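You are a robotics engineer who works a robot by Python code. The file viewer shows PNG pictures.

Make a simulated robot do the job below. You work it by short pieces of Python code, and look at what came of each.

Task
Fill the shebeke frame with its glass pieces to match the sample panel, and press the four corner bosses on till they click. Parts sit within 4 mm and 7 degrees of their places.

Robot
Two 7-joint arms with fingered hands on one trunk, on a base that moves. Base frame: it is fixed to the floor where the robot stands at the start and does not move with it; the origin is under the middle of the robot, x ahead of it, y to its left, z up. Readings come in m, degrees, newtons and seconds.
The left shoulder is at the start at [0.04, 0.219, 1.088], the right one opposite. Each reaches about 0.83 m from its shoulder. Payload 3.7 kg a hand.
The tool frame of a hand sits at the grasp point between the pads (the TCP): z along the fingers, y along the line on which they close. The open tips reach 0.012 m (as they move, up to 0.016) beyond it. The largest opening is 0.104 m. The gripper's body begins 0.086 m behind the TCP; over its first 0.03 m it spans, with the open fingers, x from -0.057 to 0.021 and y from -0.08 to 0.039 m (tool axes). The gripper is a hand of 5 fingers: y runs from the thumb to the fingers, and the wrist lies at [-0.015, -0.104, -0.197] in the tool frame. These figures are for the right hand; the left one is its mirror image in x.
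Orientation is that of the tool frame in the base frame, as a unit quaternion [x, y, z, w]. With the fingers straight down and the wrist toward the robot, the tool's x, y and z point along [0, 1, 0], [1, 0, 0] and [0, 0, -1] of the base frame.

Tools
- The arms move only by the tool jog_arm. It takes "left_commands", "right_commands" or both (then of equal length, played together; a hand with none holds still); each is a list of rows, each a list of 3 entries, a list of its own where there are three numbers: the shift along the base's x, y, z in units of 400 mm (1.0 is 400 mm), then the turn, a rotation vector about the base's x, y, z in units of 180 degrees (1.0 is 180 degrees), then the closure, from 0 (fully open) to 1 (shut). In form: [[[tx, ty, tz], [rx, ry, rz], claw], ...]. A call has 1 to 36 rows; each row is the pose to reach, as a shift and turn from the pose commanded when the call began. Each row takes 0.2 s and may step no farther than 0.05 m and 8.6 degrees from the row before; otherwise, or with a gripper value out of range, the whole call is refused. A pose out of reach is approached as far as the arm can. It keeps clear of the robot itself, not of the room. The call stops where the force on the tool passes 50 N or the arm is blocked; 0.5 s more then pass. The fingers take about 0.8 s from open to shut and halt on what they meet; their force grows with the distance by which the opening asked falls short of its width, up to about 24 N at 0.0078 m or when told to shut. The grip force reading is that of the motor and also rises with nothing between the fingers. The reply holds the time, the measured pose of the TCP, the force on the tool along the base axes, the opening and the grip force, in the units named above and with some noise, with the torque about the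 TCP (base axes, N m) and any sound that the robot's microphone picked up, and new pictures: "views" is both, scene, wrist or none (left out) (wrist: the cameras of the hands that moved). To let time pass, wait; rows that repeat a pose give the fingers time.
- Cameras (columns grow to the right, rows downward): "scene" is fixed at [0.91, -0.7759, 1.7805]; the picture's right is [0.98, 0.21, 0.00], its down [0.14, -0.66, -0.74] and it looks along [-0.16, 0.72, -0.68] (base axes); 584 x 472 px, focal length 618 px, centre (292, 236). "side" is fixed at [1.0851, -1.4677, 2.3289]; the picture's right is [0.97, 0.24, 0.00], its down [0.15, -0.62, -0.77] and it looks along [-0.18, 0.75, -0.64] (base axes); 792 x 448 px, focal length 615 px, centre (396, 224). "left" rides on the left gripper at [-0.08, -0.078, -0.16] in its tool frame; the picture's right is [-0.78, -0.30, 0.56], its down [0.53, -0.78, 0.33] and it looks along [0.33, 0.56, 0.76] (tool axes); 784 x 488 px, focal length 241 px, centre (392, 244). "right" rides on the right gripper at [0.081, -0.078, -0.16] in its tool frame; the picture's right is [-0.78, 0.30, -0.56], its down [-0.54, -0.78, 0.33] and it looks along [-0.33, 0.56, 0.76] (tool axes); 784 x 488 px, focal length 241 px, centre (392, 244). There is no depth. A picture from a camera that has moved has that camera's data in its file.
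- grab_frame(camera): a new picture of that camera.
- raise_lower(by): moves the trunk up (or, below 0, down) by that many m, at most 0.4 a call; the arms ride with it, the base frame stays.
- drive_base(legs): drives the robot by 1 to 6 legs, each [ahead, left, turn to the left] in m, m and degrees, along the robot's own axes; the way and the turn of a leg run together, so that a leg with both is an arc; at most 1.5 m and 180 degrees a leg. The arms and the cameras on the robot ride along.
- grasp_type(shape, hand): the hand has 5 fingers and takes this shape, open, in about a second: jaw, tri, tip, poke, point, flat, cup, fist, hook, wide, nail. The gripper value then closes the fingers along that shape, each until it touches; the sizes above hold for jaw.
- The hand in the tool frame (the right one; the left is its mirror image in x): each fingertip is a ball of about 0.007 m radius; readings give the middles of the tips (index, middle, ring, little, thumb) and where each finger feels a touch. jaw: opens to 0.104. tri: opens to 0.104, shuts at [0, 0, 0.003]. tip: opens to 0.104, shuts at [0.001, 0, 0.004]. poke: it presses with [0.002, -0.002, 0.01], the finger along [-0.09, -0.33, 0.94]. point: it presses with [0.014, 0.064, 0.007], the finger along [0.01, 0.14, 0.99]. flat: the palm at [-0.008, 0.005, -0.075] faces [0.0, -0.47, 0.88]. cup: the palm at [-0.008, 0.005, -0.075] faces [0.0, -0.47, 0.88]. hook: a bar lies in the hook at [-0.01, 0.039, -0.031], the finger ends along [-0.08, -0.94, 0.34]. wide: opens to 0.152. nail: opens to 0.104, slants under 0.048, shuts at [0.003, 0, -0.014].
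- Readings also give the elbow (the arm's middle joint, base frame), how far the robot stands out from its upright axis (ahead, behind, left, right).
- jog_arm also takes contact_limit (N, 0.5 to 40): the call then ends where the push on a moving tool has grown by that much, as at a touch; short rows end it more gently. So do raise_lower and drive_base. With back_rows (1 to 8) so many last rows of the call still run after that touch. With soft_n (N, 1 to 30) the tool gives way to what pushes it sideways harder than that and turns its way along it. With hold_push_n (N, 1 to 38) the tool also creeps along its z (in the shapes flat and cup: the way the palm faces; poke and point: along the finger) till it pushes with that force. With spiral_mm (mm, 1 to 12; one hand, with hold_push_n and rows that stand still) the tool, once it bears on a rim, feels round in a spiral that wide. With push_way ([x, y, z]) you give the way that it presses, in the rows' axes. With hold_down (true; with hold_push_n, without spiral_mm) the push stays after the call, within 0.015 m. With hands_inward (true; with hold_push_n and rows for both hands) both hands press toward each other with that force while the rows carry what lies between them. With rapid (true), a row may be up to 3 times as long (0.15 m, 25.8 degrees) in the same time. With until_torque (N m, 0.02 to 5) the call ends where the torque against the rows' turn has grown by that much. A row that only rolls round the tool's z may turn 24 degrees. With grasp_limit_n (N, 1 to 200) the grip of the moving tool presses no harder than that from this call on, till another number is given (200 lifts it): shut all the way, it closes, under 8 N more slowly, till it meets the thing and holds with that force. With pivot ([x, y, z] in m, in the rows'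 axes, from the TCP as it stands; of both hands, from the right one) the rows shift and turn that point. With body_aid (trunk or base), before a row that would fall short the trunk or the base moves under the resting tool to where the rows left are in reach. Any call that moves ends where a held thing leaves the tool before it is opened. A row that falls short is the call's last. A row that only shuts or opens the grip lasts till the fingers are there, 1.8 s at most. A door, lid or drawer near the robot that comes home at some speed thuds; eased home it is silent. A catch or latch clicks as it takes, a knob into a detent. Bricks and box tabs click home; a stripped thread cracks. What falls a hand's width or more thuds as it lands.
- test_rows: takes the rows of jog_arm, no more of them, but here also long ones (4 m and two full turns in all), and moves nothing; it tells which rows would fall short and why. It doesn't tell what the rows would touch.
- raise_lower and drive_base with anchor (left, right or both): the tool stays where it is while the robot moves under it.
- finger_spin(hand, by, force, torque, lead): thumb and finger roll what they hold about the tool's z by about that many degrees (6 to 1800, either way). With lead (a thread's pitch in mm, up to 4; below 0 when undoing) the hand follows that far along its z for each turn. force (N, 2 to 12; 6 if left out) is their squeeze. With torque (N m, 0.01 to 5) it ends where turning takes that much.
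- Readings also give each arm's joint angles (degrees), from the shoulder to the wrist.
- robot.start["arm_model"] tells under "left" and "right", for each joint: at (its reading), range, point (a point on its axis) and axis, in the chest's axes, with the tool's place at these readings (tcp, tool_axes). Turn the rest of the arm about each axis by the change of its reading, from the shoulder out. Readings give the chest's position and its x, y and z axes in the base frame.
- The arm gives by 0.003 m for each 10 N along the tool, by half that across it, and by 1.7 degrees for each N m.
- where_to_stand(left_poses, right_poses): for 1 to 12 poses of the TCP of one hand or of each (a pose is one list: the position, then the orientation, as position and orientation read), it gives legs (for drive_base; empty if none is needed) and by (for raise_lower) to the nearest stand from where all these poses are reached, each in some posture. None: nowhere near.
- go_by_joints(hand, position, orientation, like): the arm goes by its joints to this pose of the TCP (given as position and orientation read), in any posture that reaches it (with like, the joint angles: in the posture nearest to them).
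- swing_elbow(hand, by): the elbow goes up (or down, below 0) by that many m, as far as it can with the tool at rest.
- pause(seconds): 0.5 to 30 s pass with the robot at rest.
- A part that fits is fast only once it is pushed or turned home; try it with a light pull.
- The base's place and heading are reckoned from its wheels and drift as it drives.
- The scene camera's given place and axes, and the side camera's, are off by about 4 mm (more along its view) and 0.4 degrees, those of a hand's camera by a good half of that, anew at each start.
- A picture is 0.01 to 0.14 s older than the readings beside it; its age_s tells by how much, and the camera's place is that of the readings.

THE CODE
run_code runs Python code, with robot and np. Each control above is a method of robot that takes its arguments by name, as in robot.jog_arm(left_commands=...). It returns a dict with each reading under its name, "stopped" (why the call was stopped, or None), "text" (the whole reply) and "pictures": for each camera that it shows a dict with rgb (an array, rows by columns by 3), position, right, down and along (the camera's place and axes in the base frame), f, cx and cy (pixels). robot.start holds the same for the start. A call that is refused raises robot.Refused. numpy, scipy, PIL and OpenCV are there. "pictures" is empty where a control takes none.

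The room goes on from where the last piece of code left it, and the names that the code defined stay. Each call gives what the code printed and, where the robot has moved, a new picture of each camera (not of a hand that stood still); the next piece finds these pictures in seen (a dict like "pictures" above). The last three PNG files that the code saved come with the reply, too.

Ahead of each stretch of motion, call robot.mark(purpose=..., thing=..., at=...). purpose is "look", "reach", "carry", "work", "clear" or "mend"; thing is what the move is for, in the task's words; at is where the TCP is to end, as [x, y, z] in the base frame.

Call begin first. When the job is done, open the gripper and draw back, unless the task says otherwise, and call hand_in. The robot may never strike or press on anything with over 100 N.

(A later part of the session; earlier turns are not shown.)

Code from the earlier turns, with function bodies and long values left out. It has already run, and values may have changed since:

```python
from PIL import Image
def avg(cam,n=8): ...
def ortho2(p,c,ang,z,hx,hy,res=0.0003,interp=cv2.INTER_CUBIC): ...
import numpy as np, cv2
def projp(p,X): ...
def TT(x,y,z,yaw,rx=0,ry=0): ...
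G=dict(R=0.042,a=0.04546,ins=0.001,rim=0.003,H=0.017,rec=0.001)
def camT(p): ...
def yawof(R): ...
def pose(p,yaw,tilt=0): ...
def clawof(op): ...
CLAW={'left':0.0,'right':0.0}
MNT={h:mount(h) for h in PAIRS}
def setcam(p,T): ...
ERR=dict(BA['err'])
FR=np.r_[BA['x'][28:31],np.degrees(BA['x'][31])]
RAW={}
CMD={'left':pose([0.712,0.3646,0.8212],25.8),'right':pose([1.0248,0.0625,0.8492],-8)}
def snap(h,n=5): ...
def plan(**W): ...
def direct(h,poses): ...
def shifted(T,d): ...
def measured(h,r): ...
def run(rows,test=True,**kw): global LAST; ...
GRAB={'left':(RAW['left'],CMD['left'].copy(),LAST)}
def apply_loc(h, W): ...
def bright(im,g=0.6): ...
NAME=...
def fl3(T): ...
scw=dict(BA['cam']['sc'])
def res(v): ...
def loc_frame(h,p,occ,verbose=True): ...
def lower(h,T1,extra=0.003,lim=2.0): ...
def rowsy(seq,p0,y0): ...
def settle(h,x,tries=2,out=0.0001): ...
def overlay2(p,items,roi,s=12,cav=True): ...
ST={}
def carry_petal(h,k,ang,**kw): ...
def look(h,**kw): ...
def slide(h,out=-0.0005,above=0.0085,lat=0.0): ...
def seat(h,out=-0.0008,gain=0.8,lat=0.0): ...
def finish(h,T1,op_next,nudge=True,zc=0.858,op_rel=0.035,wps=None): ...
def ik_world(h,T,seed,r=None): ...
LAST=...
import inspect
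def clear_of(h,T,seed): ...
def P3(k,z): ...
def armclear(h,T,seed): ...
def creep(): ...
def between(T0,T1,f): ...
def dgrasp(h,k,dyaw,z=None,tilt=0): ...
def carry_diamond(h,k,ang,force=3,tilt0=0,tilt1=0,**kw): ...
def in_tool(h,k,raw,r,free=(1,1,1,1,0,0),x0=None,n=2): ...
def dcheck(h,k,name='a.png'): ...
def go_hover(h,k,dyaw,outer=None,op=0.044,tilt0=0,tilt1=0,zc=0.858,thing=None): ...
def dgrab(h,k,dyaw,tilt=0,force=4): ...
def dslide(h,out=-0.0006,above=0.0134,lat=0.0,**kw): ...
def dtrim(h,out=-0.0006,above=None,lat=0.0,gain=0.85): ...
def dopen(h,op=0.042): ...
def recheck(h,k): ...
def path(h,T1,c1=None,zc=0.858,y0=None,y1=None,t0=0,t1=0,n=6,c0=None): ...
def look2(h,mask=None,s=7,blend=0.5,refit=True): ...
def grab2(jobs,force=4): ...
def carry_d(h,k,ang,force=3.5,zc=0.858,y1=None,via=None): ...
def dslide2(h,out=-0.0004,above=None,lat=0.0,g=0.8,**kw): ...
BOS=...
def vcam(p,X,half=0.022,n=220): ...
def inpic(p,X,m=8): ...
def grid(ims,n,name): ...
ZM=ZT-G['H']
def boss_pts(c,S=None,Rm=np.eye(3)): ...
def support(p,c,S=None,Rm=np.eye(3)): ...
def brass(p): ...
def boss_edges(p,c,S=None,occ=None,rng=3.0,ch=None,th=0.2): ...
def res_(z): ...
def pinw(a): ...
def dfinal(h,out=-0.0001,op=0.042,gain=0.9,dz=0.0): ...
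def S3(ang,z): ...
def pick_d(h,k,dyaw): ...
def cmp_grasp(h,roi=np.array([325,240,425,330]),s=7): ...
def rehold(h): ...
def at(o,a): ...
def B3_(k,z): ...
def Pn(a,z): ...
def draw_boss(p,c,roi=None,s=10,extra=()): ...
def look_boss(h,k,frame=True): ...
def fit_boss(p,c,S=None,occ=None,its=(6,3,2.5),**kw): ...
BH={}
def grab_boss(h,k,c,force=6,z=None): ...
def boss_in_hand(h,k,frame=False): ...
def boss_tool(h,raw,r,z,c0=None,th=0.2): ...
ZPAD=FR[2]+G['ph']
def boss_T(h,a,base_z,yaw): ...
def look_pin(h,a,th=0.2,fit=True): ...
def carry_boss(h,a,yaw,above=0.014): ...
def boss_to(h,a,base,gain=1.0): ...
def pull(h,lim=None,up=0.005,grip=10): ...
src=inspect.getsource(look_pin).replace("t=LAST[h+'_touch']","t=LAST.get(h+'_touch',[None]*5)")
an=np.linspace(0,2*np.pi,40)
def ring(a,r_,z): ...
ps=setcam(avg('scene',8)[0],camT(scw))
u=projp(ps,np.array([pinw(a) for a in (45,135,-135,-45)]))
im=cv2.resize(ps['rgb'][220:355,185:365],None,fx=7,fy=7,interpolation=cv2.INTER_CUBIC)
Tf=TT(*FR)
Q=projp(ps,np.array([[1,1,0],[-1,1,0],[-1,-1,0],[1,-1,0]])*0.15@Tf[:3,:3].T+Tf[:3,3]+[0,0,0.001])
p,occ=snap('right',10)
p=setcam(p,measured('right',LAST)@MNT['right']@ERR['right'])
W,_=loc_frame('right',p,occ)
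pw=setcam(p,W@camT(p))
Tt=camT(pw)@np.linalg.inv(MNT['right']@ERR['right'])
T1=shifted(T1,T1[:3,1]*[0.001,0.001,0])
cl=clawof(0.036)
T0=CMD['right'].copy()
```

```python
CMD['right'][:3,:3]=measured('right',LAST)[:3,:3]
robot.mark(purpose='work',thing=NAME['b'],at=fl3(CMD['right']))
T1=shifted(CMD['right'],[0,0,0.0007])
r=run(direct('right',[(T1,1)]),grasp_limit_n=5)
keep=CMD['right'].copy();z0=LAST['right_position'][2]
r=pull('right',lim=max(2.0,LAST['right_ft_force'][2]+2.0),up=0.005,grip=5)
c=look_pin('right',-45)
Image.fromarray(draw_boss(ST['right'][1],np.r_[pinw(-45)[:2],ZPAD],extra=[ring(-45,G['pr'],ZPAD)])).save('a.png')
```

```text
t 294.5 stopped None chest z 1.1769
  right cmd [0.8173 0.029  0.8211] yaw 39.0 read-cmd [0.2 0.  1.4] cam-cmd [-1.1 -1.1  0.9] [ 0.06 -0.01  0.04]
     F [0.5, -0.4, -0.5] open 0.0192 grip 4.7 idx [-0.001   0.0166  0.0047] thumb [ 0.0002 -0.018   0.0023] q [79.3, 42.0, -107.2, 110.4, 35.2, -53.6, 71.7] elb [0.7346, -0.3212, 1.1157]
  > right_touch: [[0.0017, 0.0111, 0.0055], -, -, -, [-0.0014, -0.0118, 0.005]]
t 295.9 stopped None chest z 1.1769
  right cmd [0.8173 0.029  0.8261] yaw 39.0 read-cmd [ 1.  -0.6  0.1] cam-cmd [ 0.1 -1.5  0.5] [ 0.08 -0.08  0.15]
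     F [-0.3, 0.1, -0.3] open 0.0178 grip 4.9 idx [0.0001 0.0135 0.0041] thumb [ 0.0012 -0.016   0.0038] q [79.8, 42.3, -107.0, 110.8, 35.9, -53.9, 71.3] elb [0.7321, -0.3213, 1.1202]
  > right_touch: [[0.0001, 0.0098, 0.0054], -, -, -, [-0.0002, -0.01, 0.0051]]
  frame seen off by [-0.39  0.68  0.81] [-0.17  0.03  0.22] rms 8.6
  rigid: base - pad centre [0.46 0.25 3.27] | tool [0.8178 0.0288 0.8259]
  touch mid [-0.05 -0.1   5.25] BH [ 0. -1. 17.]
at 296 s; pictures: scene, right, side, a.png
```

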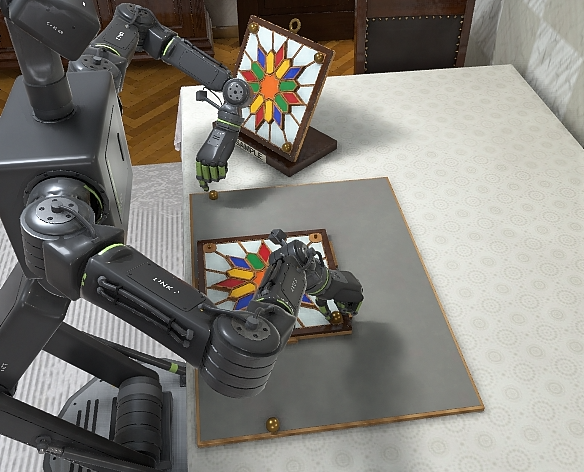

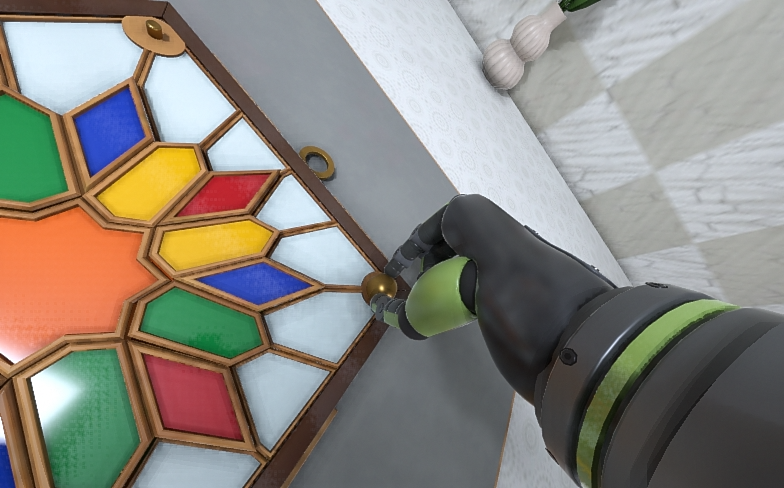

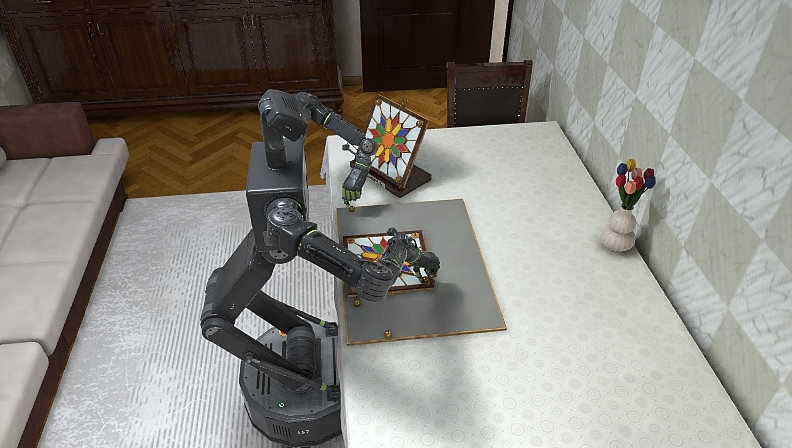

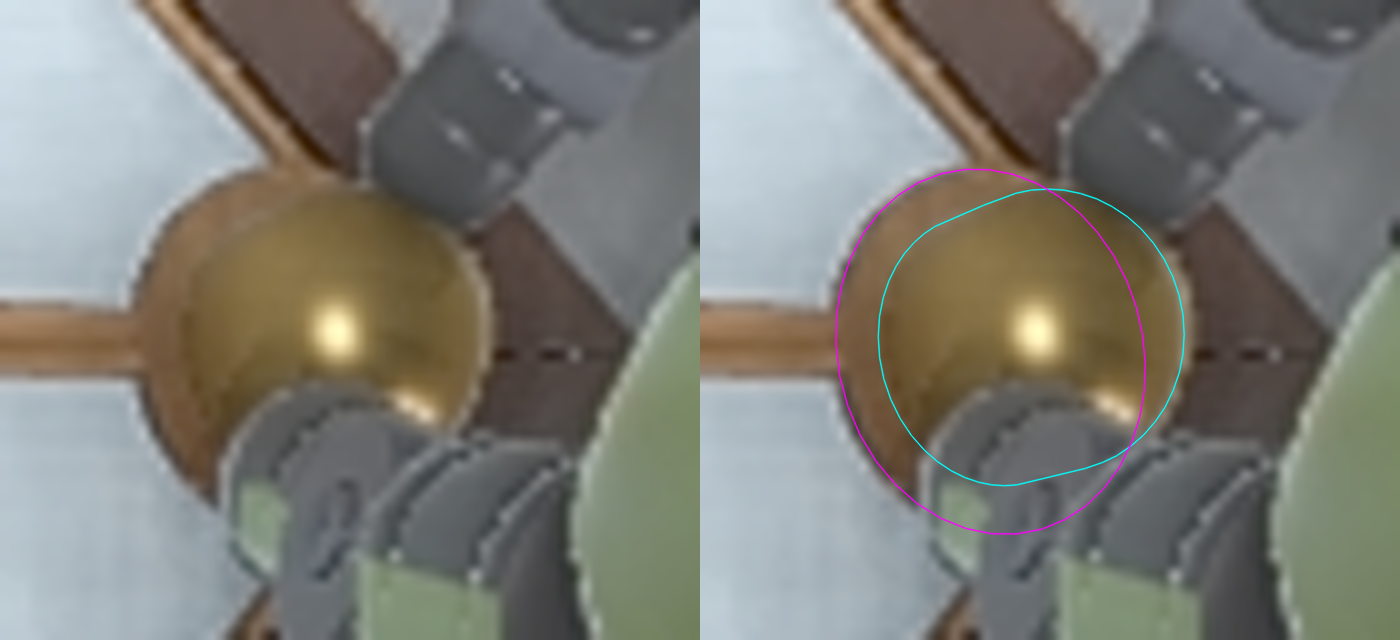

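```python
def leave_boss(h,Th,op=0.038,y1=None,zc=0.86):
    c=clawof(0.03);old=CLAW[h];CLAW[h]=c
    rows=plan(**{h:path(h,Th,clawof(op),zc=zc,n=4,y1=y1)});CLAW[h]=old
    R_=rows[h+'_commands'];R_[0][2]=c;R_.insert(0,[[0,0,0.003/0.4],[0,0,0],c])
    return run(rows)
Th=pose(B3_('b4',0.832),110)
robot.mark(purpose='clear',thing=NAME['b'],at=fl3(Th))
r=leave_boss('right',Th)
p,c=look_boss('right','b4',frame=False)
try:
    W,_=loc_frame('right',p,snap('right',4)[1]);print(np.round((W@CMD['right']-CMD['right'])[:3,3]*1000,2))
except Exception as e: print(e)
```

```text
t 299.9 stopped None chest z 1.1791
  right cmd [ 0.748  -0.2238  0.832 ] yaw 110.0 read-cmd [-0.5 -2.1  2.5] cam-cmd [ 1.5 -0.5  2.4] [ 0.05 -0.01  0.11]
     F [0.0, 0.4, 0.0] open 0.0389 grip 0.1 idx [0.0001 0.026  0.0036] thumb [-0.0002 -0.0272  0.0034] q [87.8, 82.0, -116.1, 105.8, 123.9, -53.3, -87.4] elb [0.6027, -0.492, 1.1616]
  boss [ 0.7474 -0.2259  0.7886] moved [-0.6  -2.07  0.  ] rms 0.14 n 36
  frame seen off by [ 1.92 -4.71 -0.46] [-0.08 -0.33  0.09] rms 7.7
[-1.45  4.67 -1.46]
at 300 s; pictures: scene, right, left, side, a.png
```

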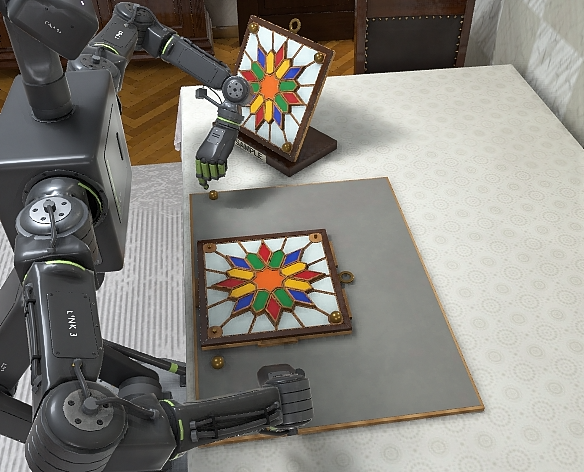

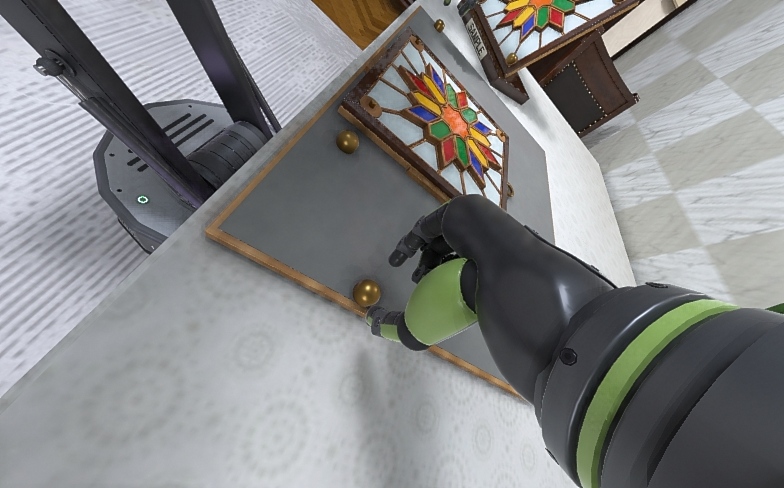

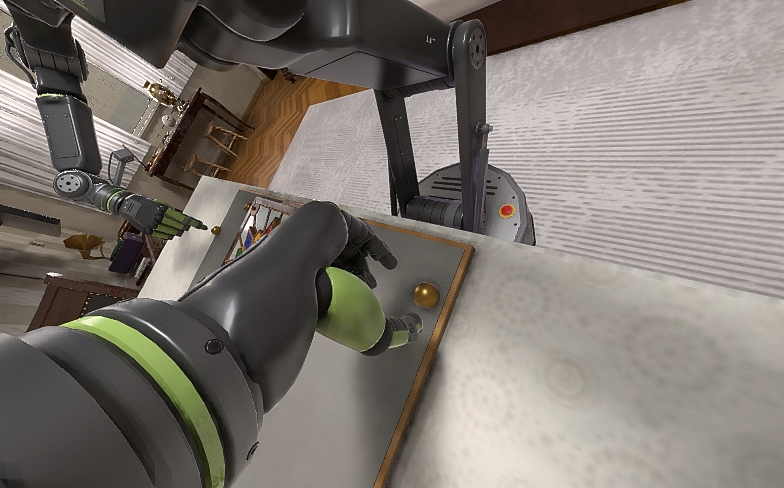

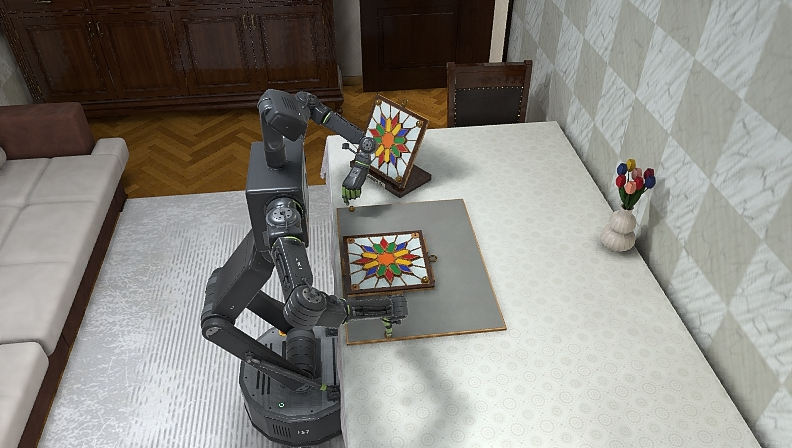

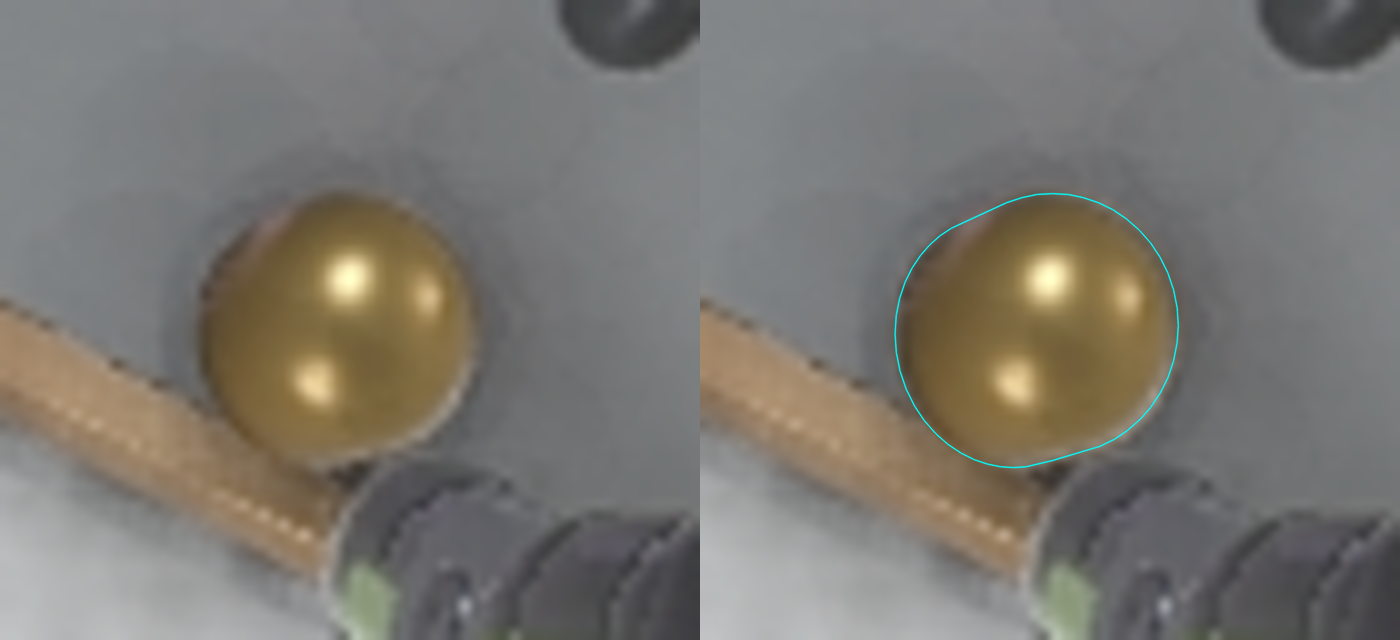

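```python
robot.mark(purpose='reach',thing=NAME['b'],at=fl3(pose([c[0],c[1],0.8035],110)))
r=grab_boss('right','b4',c,z=0.8038)
if r:
    p,occ=snap('right',12)
    try:
        W,_=loc_frame('right',p,occ);print('tool by frame',np.round((W@CMD['right'])[:3,3],4))
    except Exception as e: print(e)
    BH['right']=np.array([0,-0.002,0.016]);GRAB['right']=(RAW['right'],CMD['right'].copy(),LAST)
    for z in (0.015,0.016,0.017):
        o=boss_tool('right',RAW['right'],LAST,z);print(np.round(o[0]*1000,2),o[1:3])
    Image.fromarray(o[3]).save('a.png')
```

```text
t 303.2 stopped None chest z 1.1791
  right cmd [ 0.7472 -0.2252  0.8038] yaw 110.0 read-cmd [-0.9 -1.6  2.1] cam-cmd [-0.3 -1.6  0.6] [0.2  0.02 0.15]
     F [-0.1, 0.4, 0.8] open 0.0189 grip 5.3 idx [0.001  0.0155 0.004 ] thumb [ 0.     -0.0182  0.0035] q [83.5, 79.9, -116.9, 103.1, 125.5, -49.4, -91.7] elb [0.6113, -0.4848, 1.1546]
  > right_touch: [[0.0, 0.0097, 0.0044], -, -, -, [-0.0014, -0.0134, 0.005]]
  frame seen off by [ 1.92  0.03 -0.7 ] [-0.22 -0.22  0.01] rms 6.5
tool by frame [ 0.7465 -0.2249  0.8032]
[-1.28 -2.56 15.  ] (0.12606682280607423, 22)
[-1.7  -2.06 16.  ] (0.09583192800792141, 22)
[-2.1  -1.62 17.  ] (0.09326512919943884, 22)
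at 303 s; pictures: scene, right, side, a.png
```

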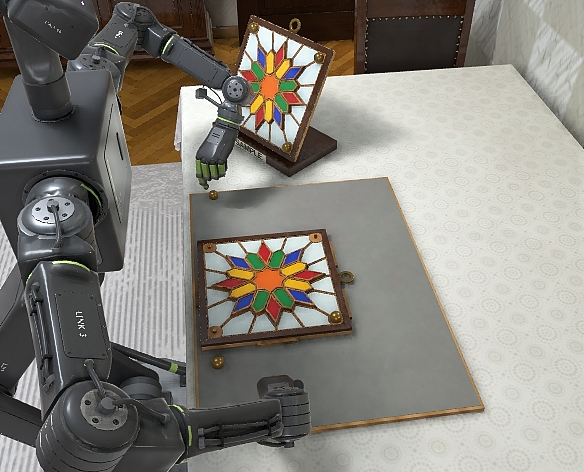

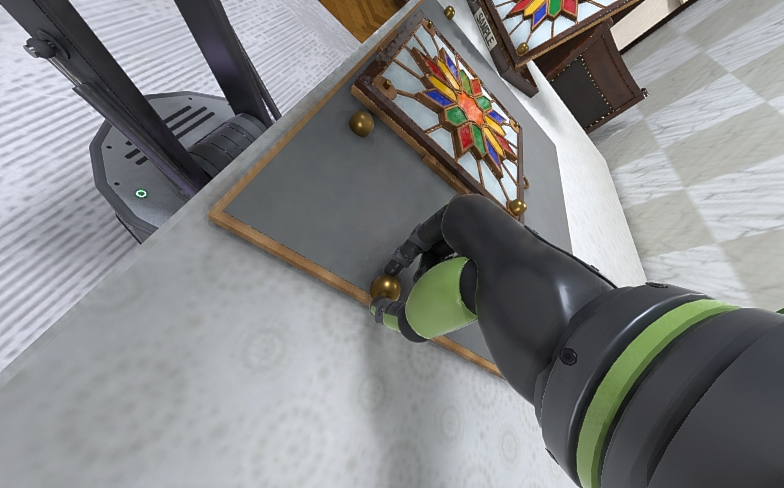

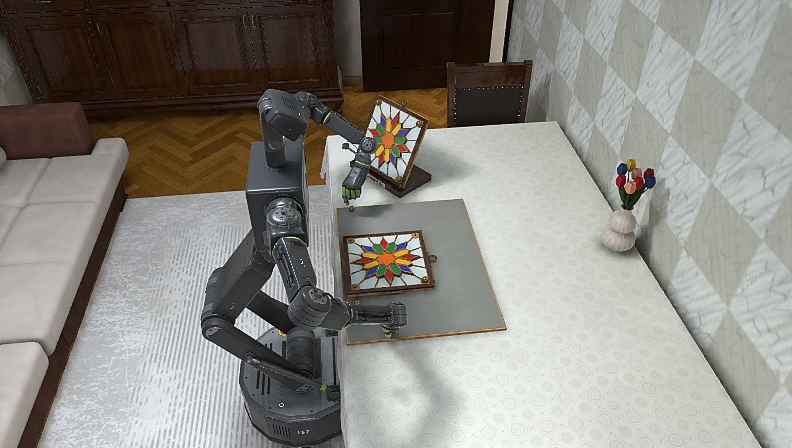

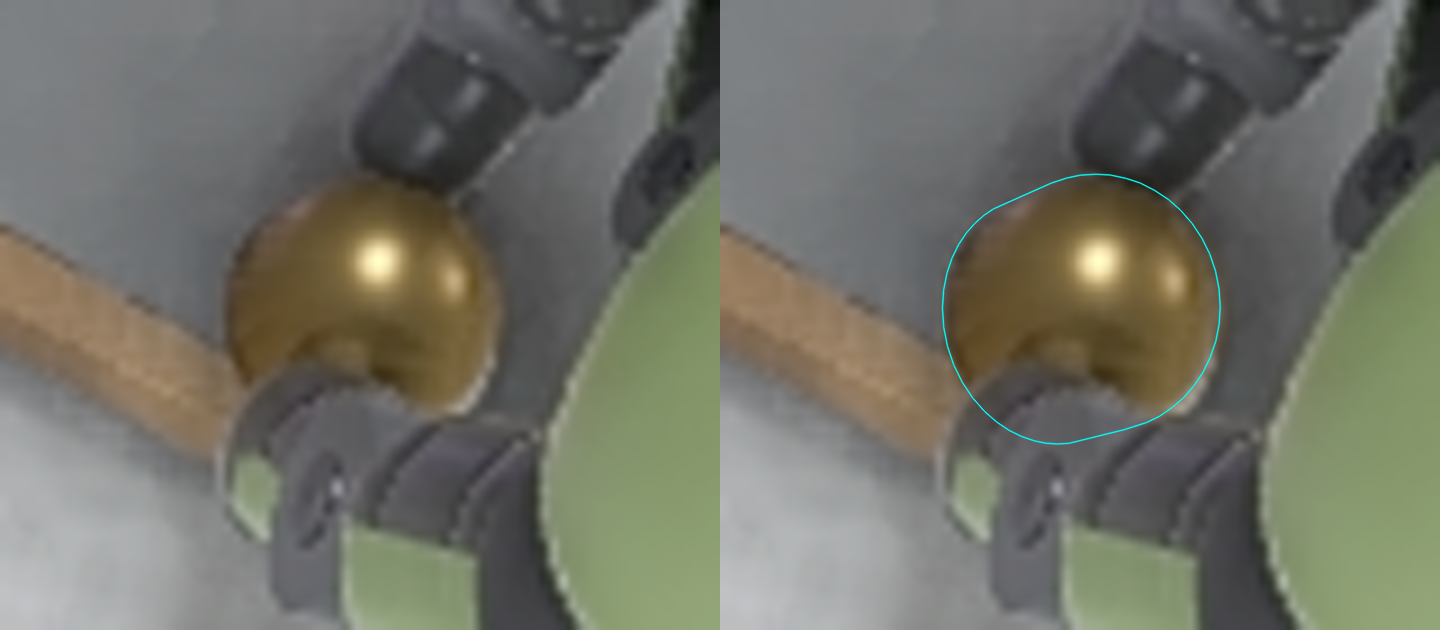

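```python
def lift_boss(h,a,yaw,z=0.0157):
    b0=boss_tool(h,GRAB[h][0],GRAB[h][2],z)[0]
    robot.mark(purpose='carry',thing=NAME['b'],at=fl3(pose(Pn(a,0.8215),yaw)))
    r=run(direct(h,[(shifted(CMD[h],[0,0,z_]),1) for z_ in (0.005,0.014,0.028)]))
    if r is None or r['stopped']: return False
    BH[h]=b0;o=boss_tool(h,avg(h,12)[0],LAST,z);print('  in hand',np.round(b0*1000,2),'->',np.round(o[0]*1000,2),o[1:3]);BH[h]=o[0]
    Image.fromarray(o[3]).save('b.png')
    return np.linalg.norm(o[0]-b0)<0.0012
if lift_boss('right',45,115): c=carry_boss('right',45,115,above=0.0125)
```

```text
t 304.5 stopped stopped in row 3 (right hand): the held thing left the tool; the commanded pose is now the measured one chest z 1.1791
  right cmd [ 0.7475 -0.2242  0.8316] yaw 110.1 read-cmd [-0.7 -0.2  0.5] cam-cmd [ 0.7  0.2 -0.5] [-0.01  0.07 -0.06]
     F [-0.2, 1.0, -0.2] open 0.0012 grip 0.1 idx [0.0004 0.0087 0.0037] thumb [ 0.0001 -0.0114  0.0031] q [86.1, 82.2, -114.6, 105.9, 123.6, -53.1, -87.6] elb [0.6035, -0.4911, 1.1592]
  > stopped in row 3 (right hand): the held thing left the tool; the commanded pose is now the measured one
at 304 s; pictures: scene, right, left, side
```

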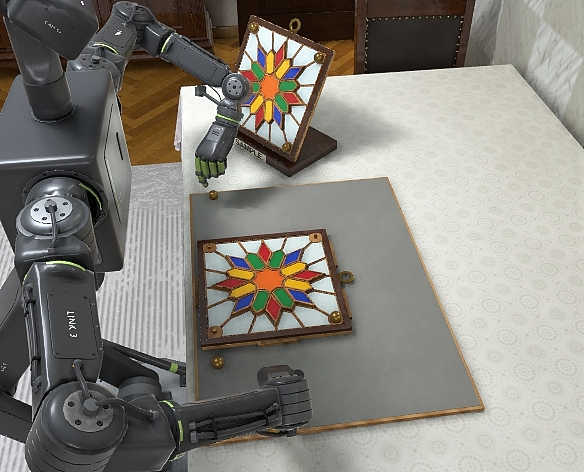

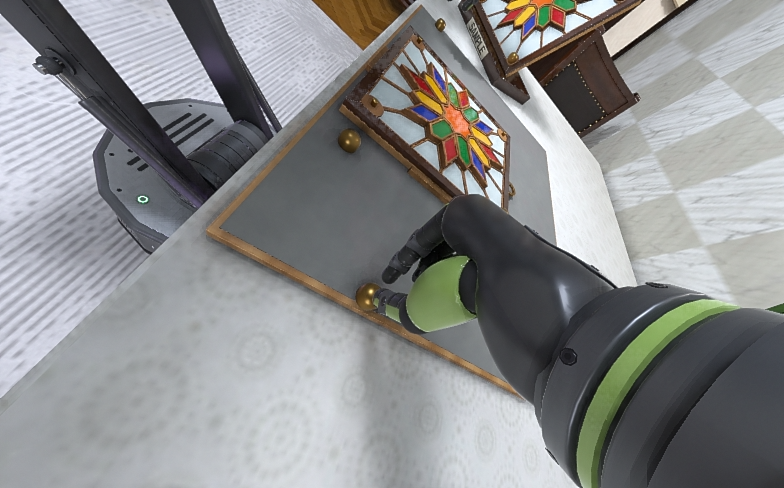

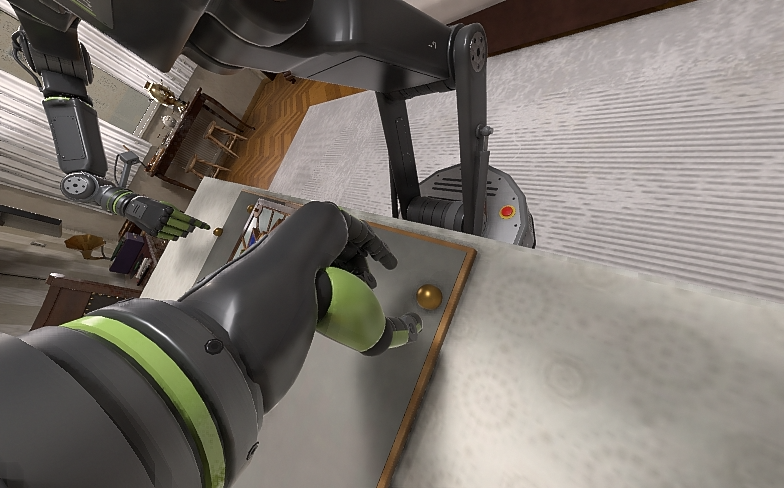

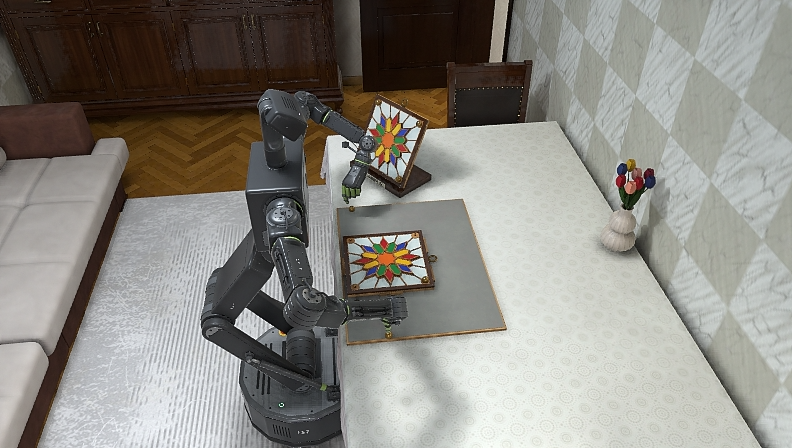

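```python
p,occ=snap('right',12);W,_=loc_frame('right',p,occ);pw=setcam(p,W@camT(p));Tt=W@CMD['right'];print(np.round(Tt[:3,3],4))
o=fit_boss(pw,BOS['b4'],occ=occ);print(np.round(o[0],4),o[1:3],'in tool',np.round((np.linalg.inv(Tt)@np.r_[o[0],1])[:3]*1000,2))
Image.fromarray(draw_boss(pw,o[0])).save('a.png')
im=ortho2(pw,o[0],FR[3]+90,ZM,0.04,0.05,res=0.0001);Image.fromarray(bright(im,0.8)).save('b.png')
```

```text
frame seen off by [ 1.59 -0.79  0.39] [-0.05 -0.11 -0.05] rms 7.2
[ 0.7462 -0.2234  0.8307]
[ 0.7495 -0.2263  0.7886] (0.13383166065270335, 21) in tool [-2.08 -4.03 42.01]
at 304 s; pictures: a.png, b.png
```

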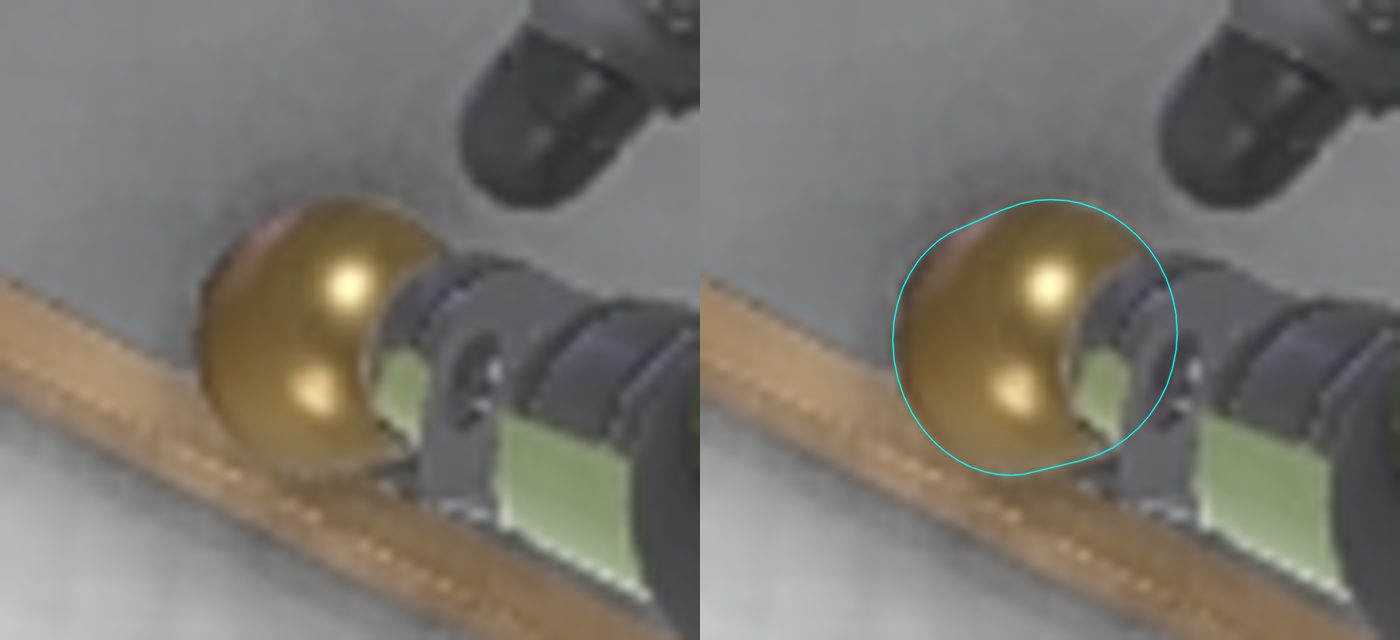

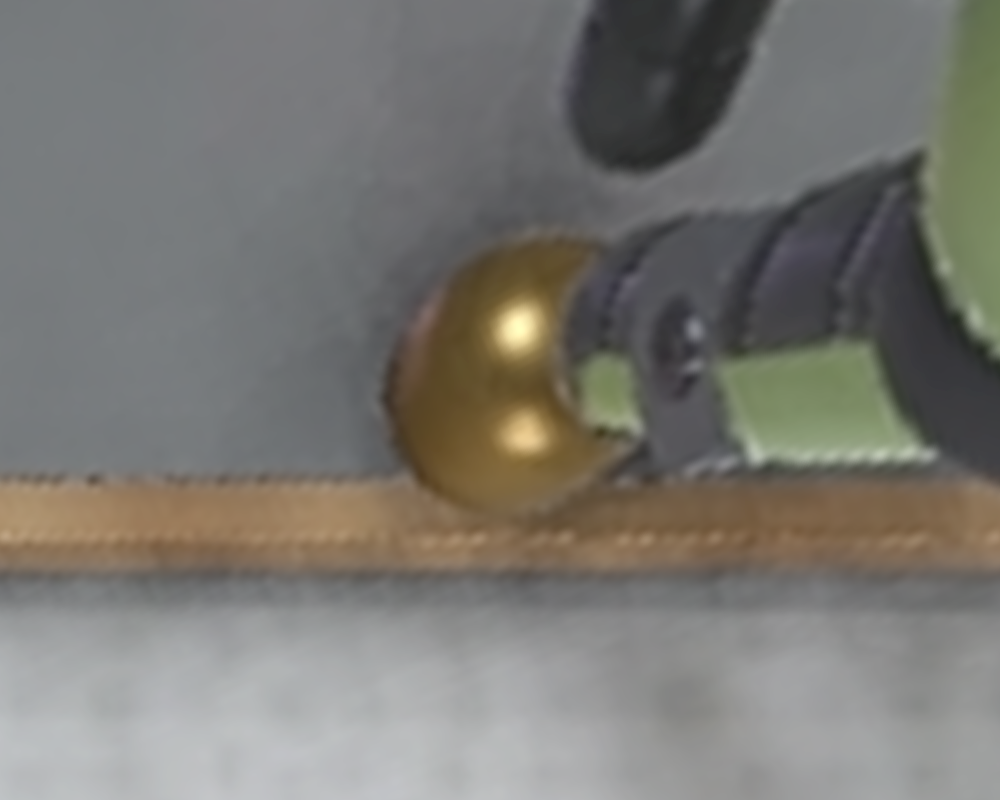

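```python
apply_loc('right',W);BOS['b4']=o[0].copy()
T1=pose([o[0][0],o[0][1],0.8032],110);T1=shifted(T1,(T1[:3,1]*0.0012-T1[:3,0]*0.0004)*[1,1,0]);cl=clawof(0.036);dz=CMD['right'][2,3]-T1[2,3]
robot.mark(purpose='mend',thing=NAME['b'],at=fl3(T1))
r=run(direct('right',[(CMD['right'],cl)]+[(shifted(T1,[0,0,dz*f]),cl) for f in (0.8,0.4,0.12,0)]),contact_limit=3)
def low_look(h,frame=True):
    p,occ=snap(h,12);Tt=CMD[h]
    if frame:
        W,_=loc_frame(h,p,occ);p=setcam(p,W@camT(p));Tt=camT(p)@np.linalg.inv(MNT[h]@ERR[h]);print('  tool by frame',np.round(Tt[:3,3],4),'read',LAST[h+'_position'])
    o=fit_boss(p,np.r_[Tt[:2,3],ZM],occ=occ);b=(np.linalg.inv(Tt)@np.r_[o[0],1])[:3]
    print('  boss base in tool',np.round(b*1000,2),'rms %.2f n %d'%o[1:3]);Image.fromarray(draw_boss(p,o[0])).save('a.png');return b
b=low_look('right')
```

```text
t 311.2 stopped None chest z 1.1791
  right cmd [ 0.7495 -0.225   0.8032] yaw 110.0 read-cmd [ 1.3 -1.2  1. ] cam-cmd [ 1.8 -1.2  1.6] [0.28 0.09 0.23]
     F [-0.2, -0.2, 0.2] open 0.0316 grip 0.2 idx [0.     0.0247 0.0046] thumb [-0.0002 -0.0255  0.0028] q [82.1, 79.5, -115.3, 102.2, 125.7, -49.9, -91.9] elb [0.6115, -0.4807, 1.1531]
  frame seen off by [ 0.32  1.05 -0.96] [-0.2  -0.2  -0.07] rms 6.6
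  tool by frame [ 0.7503 -0.2258  0.803 ] read [0.7508, -0.2262, 0.8042]
  boss base in tool [ 0.61 -0.72 14.42] rms 0.22 n 38
at 311 s; pictures: scene, right, side, a.png
```

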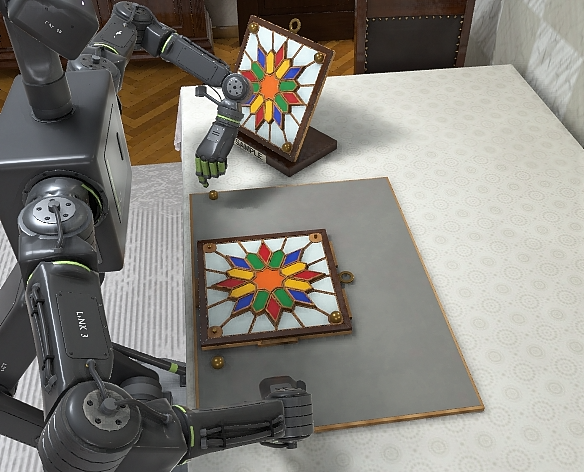

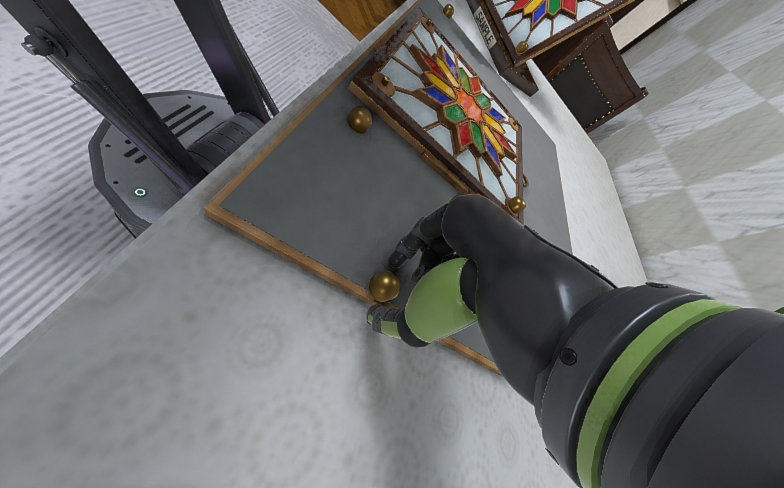

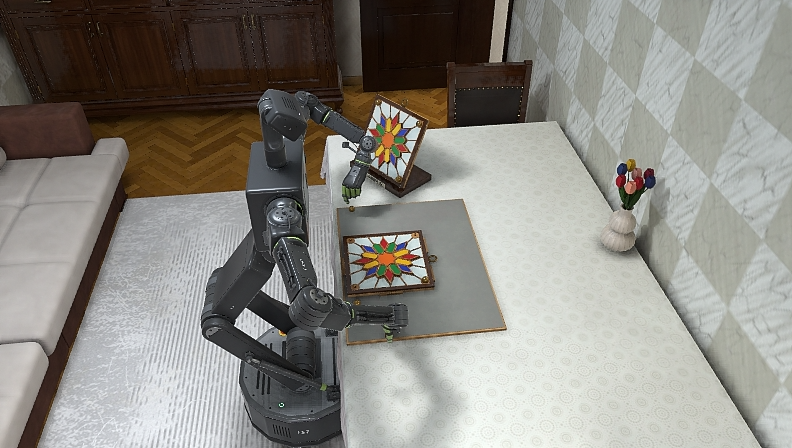

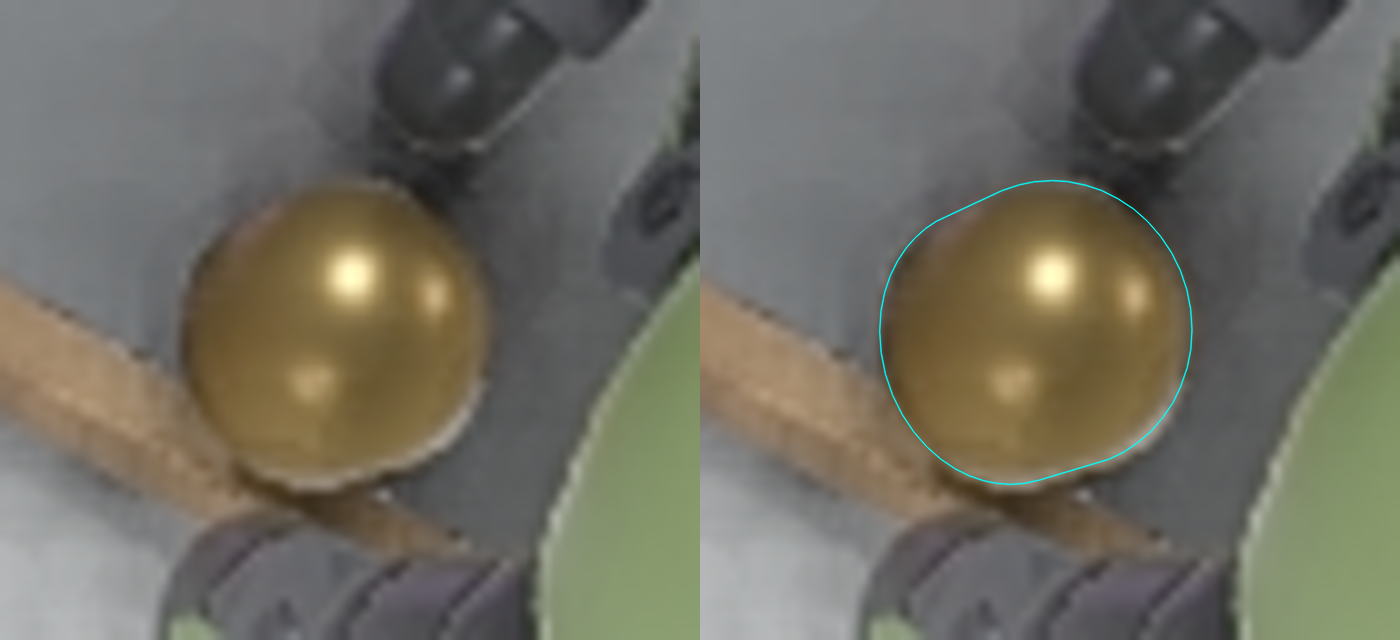

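```python
r=run(direct('right',[(CMD['right'],1)]),grasp_limit_n=6)
BH['right']=b.copy();raw=avg('right',12)[0];GRAB['right']=(raw,CMD['right'].copy(),LAST)
def lift_boss(h,a,yaw,z):
    b0=boss_tool(h,GRAB[h][0],GRAB[h][2],z)[0];print('  closed on',np.round(b0*1000,2))
    robot.mark(purpose='carry',thing=NAME['b'],at=fl3(pose(Pn(a,0.821),yaw)))
    r=run(direct(h,[(shifted(CMD[h],[0,0,z_]),1) for z_ in (0.003,0.007,0.012)]))
    if r is None or r['stopped']: return False
    BH[h]=b0;o=boss_tool(h,avg(h,12)[0],LAST,z);print('  in hand',np.round(b0*1000,2),'->',np.round(o[0]*1000,2),o[1:3]);BH[h]=o[0]
    Image.fromarray(o[3]).save('b.png')
    return np.linalg.norm(o[0]-b0)<0.0012
print(lift_boss('right',45,115,0.015))
```

```text
t 312.5 stopped None chest z 1.1792
  right cmd [ 0.7495 -0.225   0.8032] yaw 110.0 read-cmd [ 1.  -1.4  1.3] cam-cmd [ 1.5 -1.4  1.9] [0.26 0.06 0.2 ]
     F [0.6, -0.6, 0.2] open 0.0151 grip 6.0 idx [-0.0003  0.016   0.0045] thumb [-0.0001 -0.0183  0.0031] q [82.1, 79.5, -115.3, 102.3, 125.7, -49.9, -91.8] elb [0.6148, -0.4859, 1.1517]
  > right_touch: [[-0.0006, 0.0125, 0.0049], -, -, -, [-0.0017, -0.0124, 0.0056]]
  closed on [-0.53 -1.   15.  ]
t 313.5 stopped None chest z 1.1791
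  right cmd [ 0.7495 -0.225   0.8152] yaw 110.0 read-cmd [ 1.8 -1.9  2.5] cam-cmd [ 2.3 -2.5  1.4] [ 0.17 -0.05  0.06]
     F [0.0, 0.2, -0.1] open 0.0157 grip 6.1 idx [-0.0003  0.016   0.0045] thumb [-0.0002 -0.0165  0.0029] q [83.4, 80.8, -114.3, 103.7, 124.7, -51.6, -90.0] elb [0.6113, -0.4888, 1.157]
  > right_touch: [[-0.0012, 0.0123, 0.0054], -, -, -, [-0.0012, -0.0124, 0.0055]]
  in hand [-0.53 -1.   15.  ] -> [-0.49 -1.43 15.  ] (0.0936097820584682, 22)
True
at 314 s; pictures: scene, right, side, b.png
```

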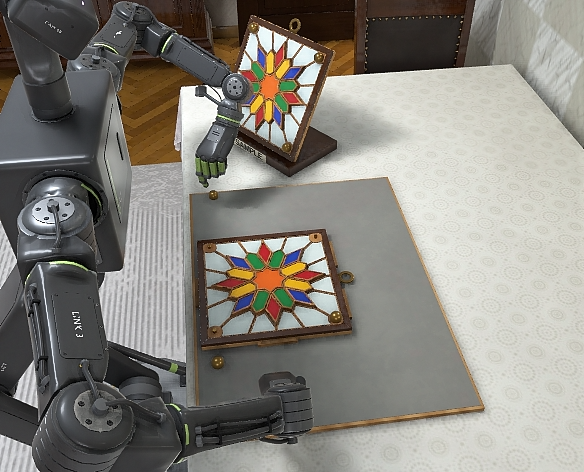

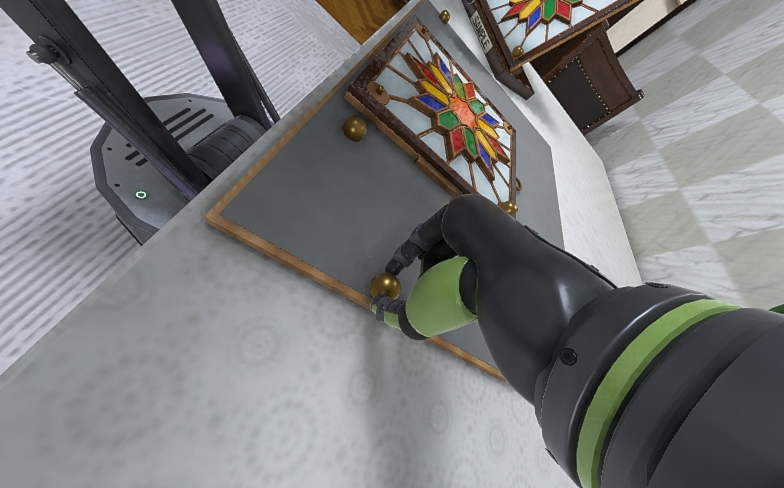

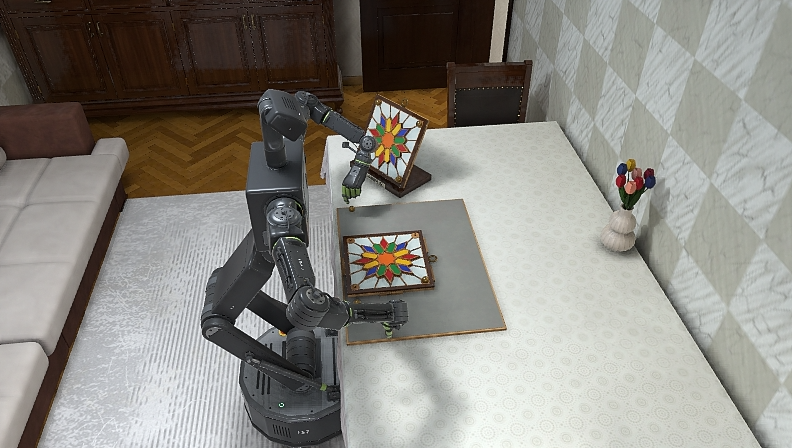

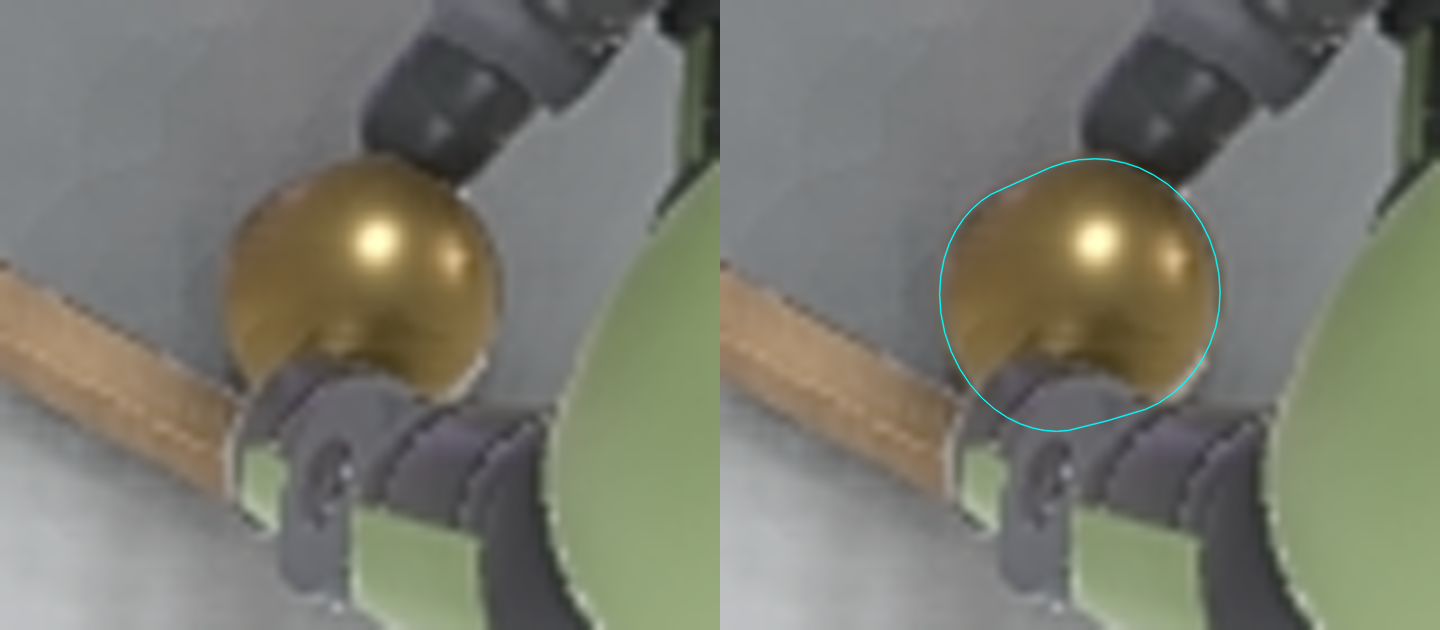

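```python
BH['right']=boss_tool('right',avg('right',12)[0],LAST,0.016)[0];print(BH['right']*1000)
c=carry_boss('right',45,115,above=0.0125)
```

```text
[-0.94951303 -0.90542056 16.        ]
t 317.1 stopped None chest z 1.181
  right cmd [0.7297 0.2564 0.8341] yaw 115.0 read-cmd [ 0.7 -1.7 -7.5] cam-cmd [ 1.2 -0.8 -6.6] [-0.16 -0.22 -0.14]
     F [-0.4, 0.3, -0.5] open 0.0175 grip 3.6 idx [0.0007 0.0157 0.0035] thumb [ 0.0005 -0.0185  0.0027] q [80.4, 2.5, -106.0, 63.4, 116.7, -42.3, -48.7] elb [0.7295, -0.1099, 1.1122]
  > right_touch: [[-0.0009, 0.0109, 0.0044], -, -, -, [-0.001, -0.013, 0.0047]]
  frame seen off by [-0.72 -0.06  7.5 ] [ 0.02 -0.4   0.25] rms 8.7
  rigid: base - pad centre [ 0.76 -0.02  6.39] | tool [0.7304 0.2562 0.828 ]
  touch mid [-0.95 -1.05  4.55] BH [-0.95 -0.91 16.  ]
at 317 s; pictures: scene, right, left, side, a.png
```

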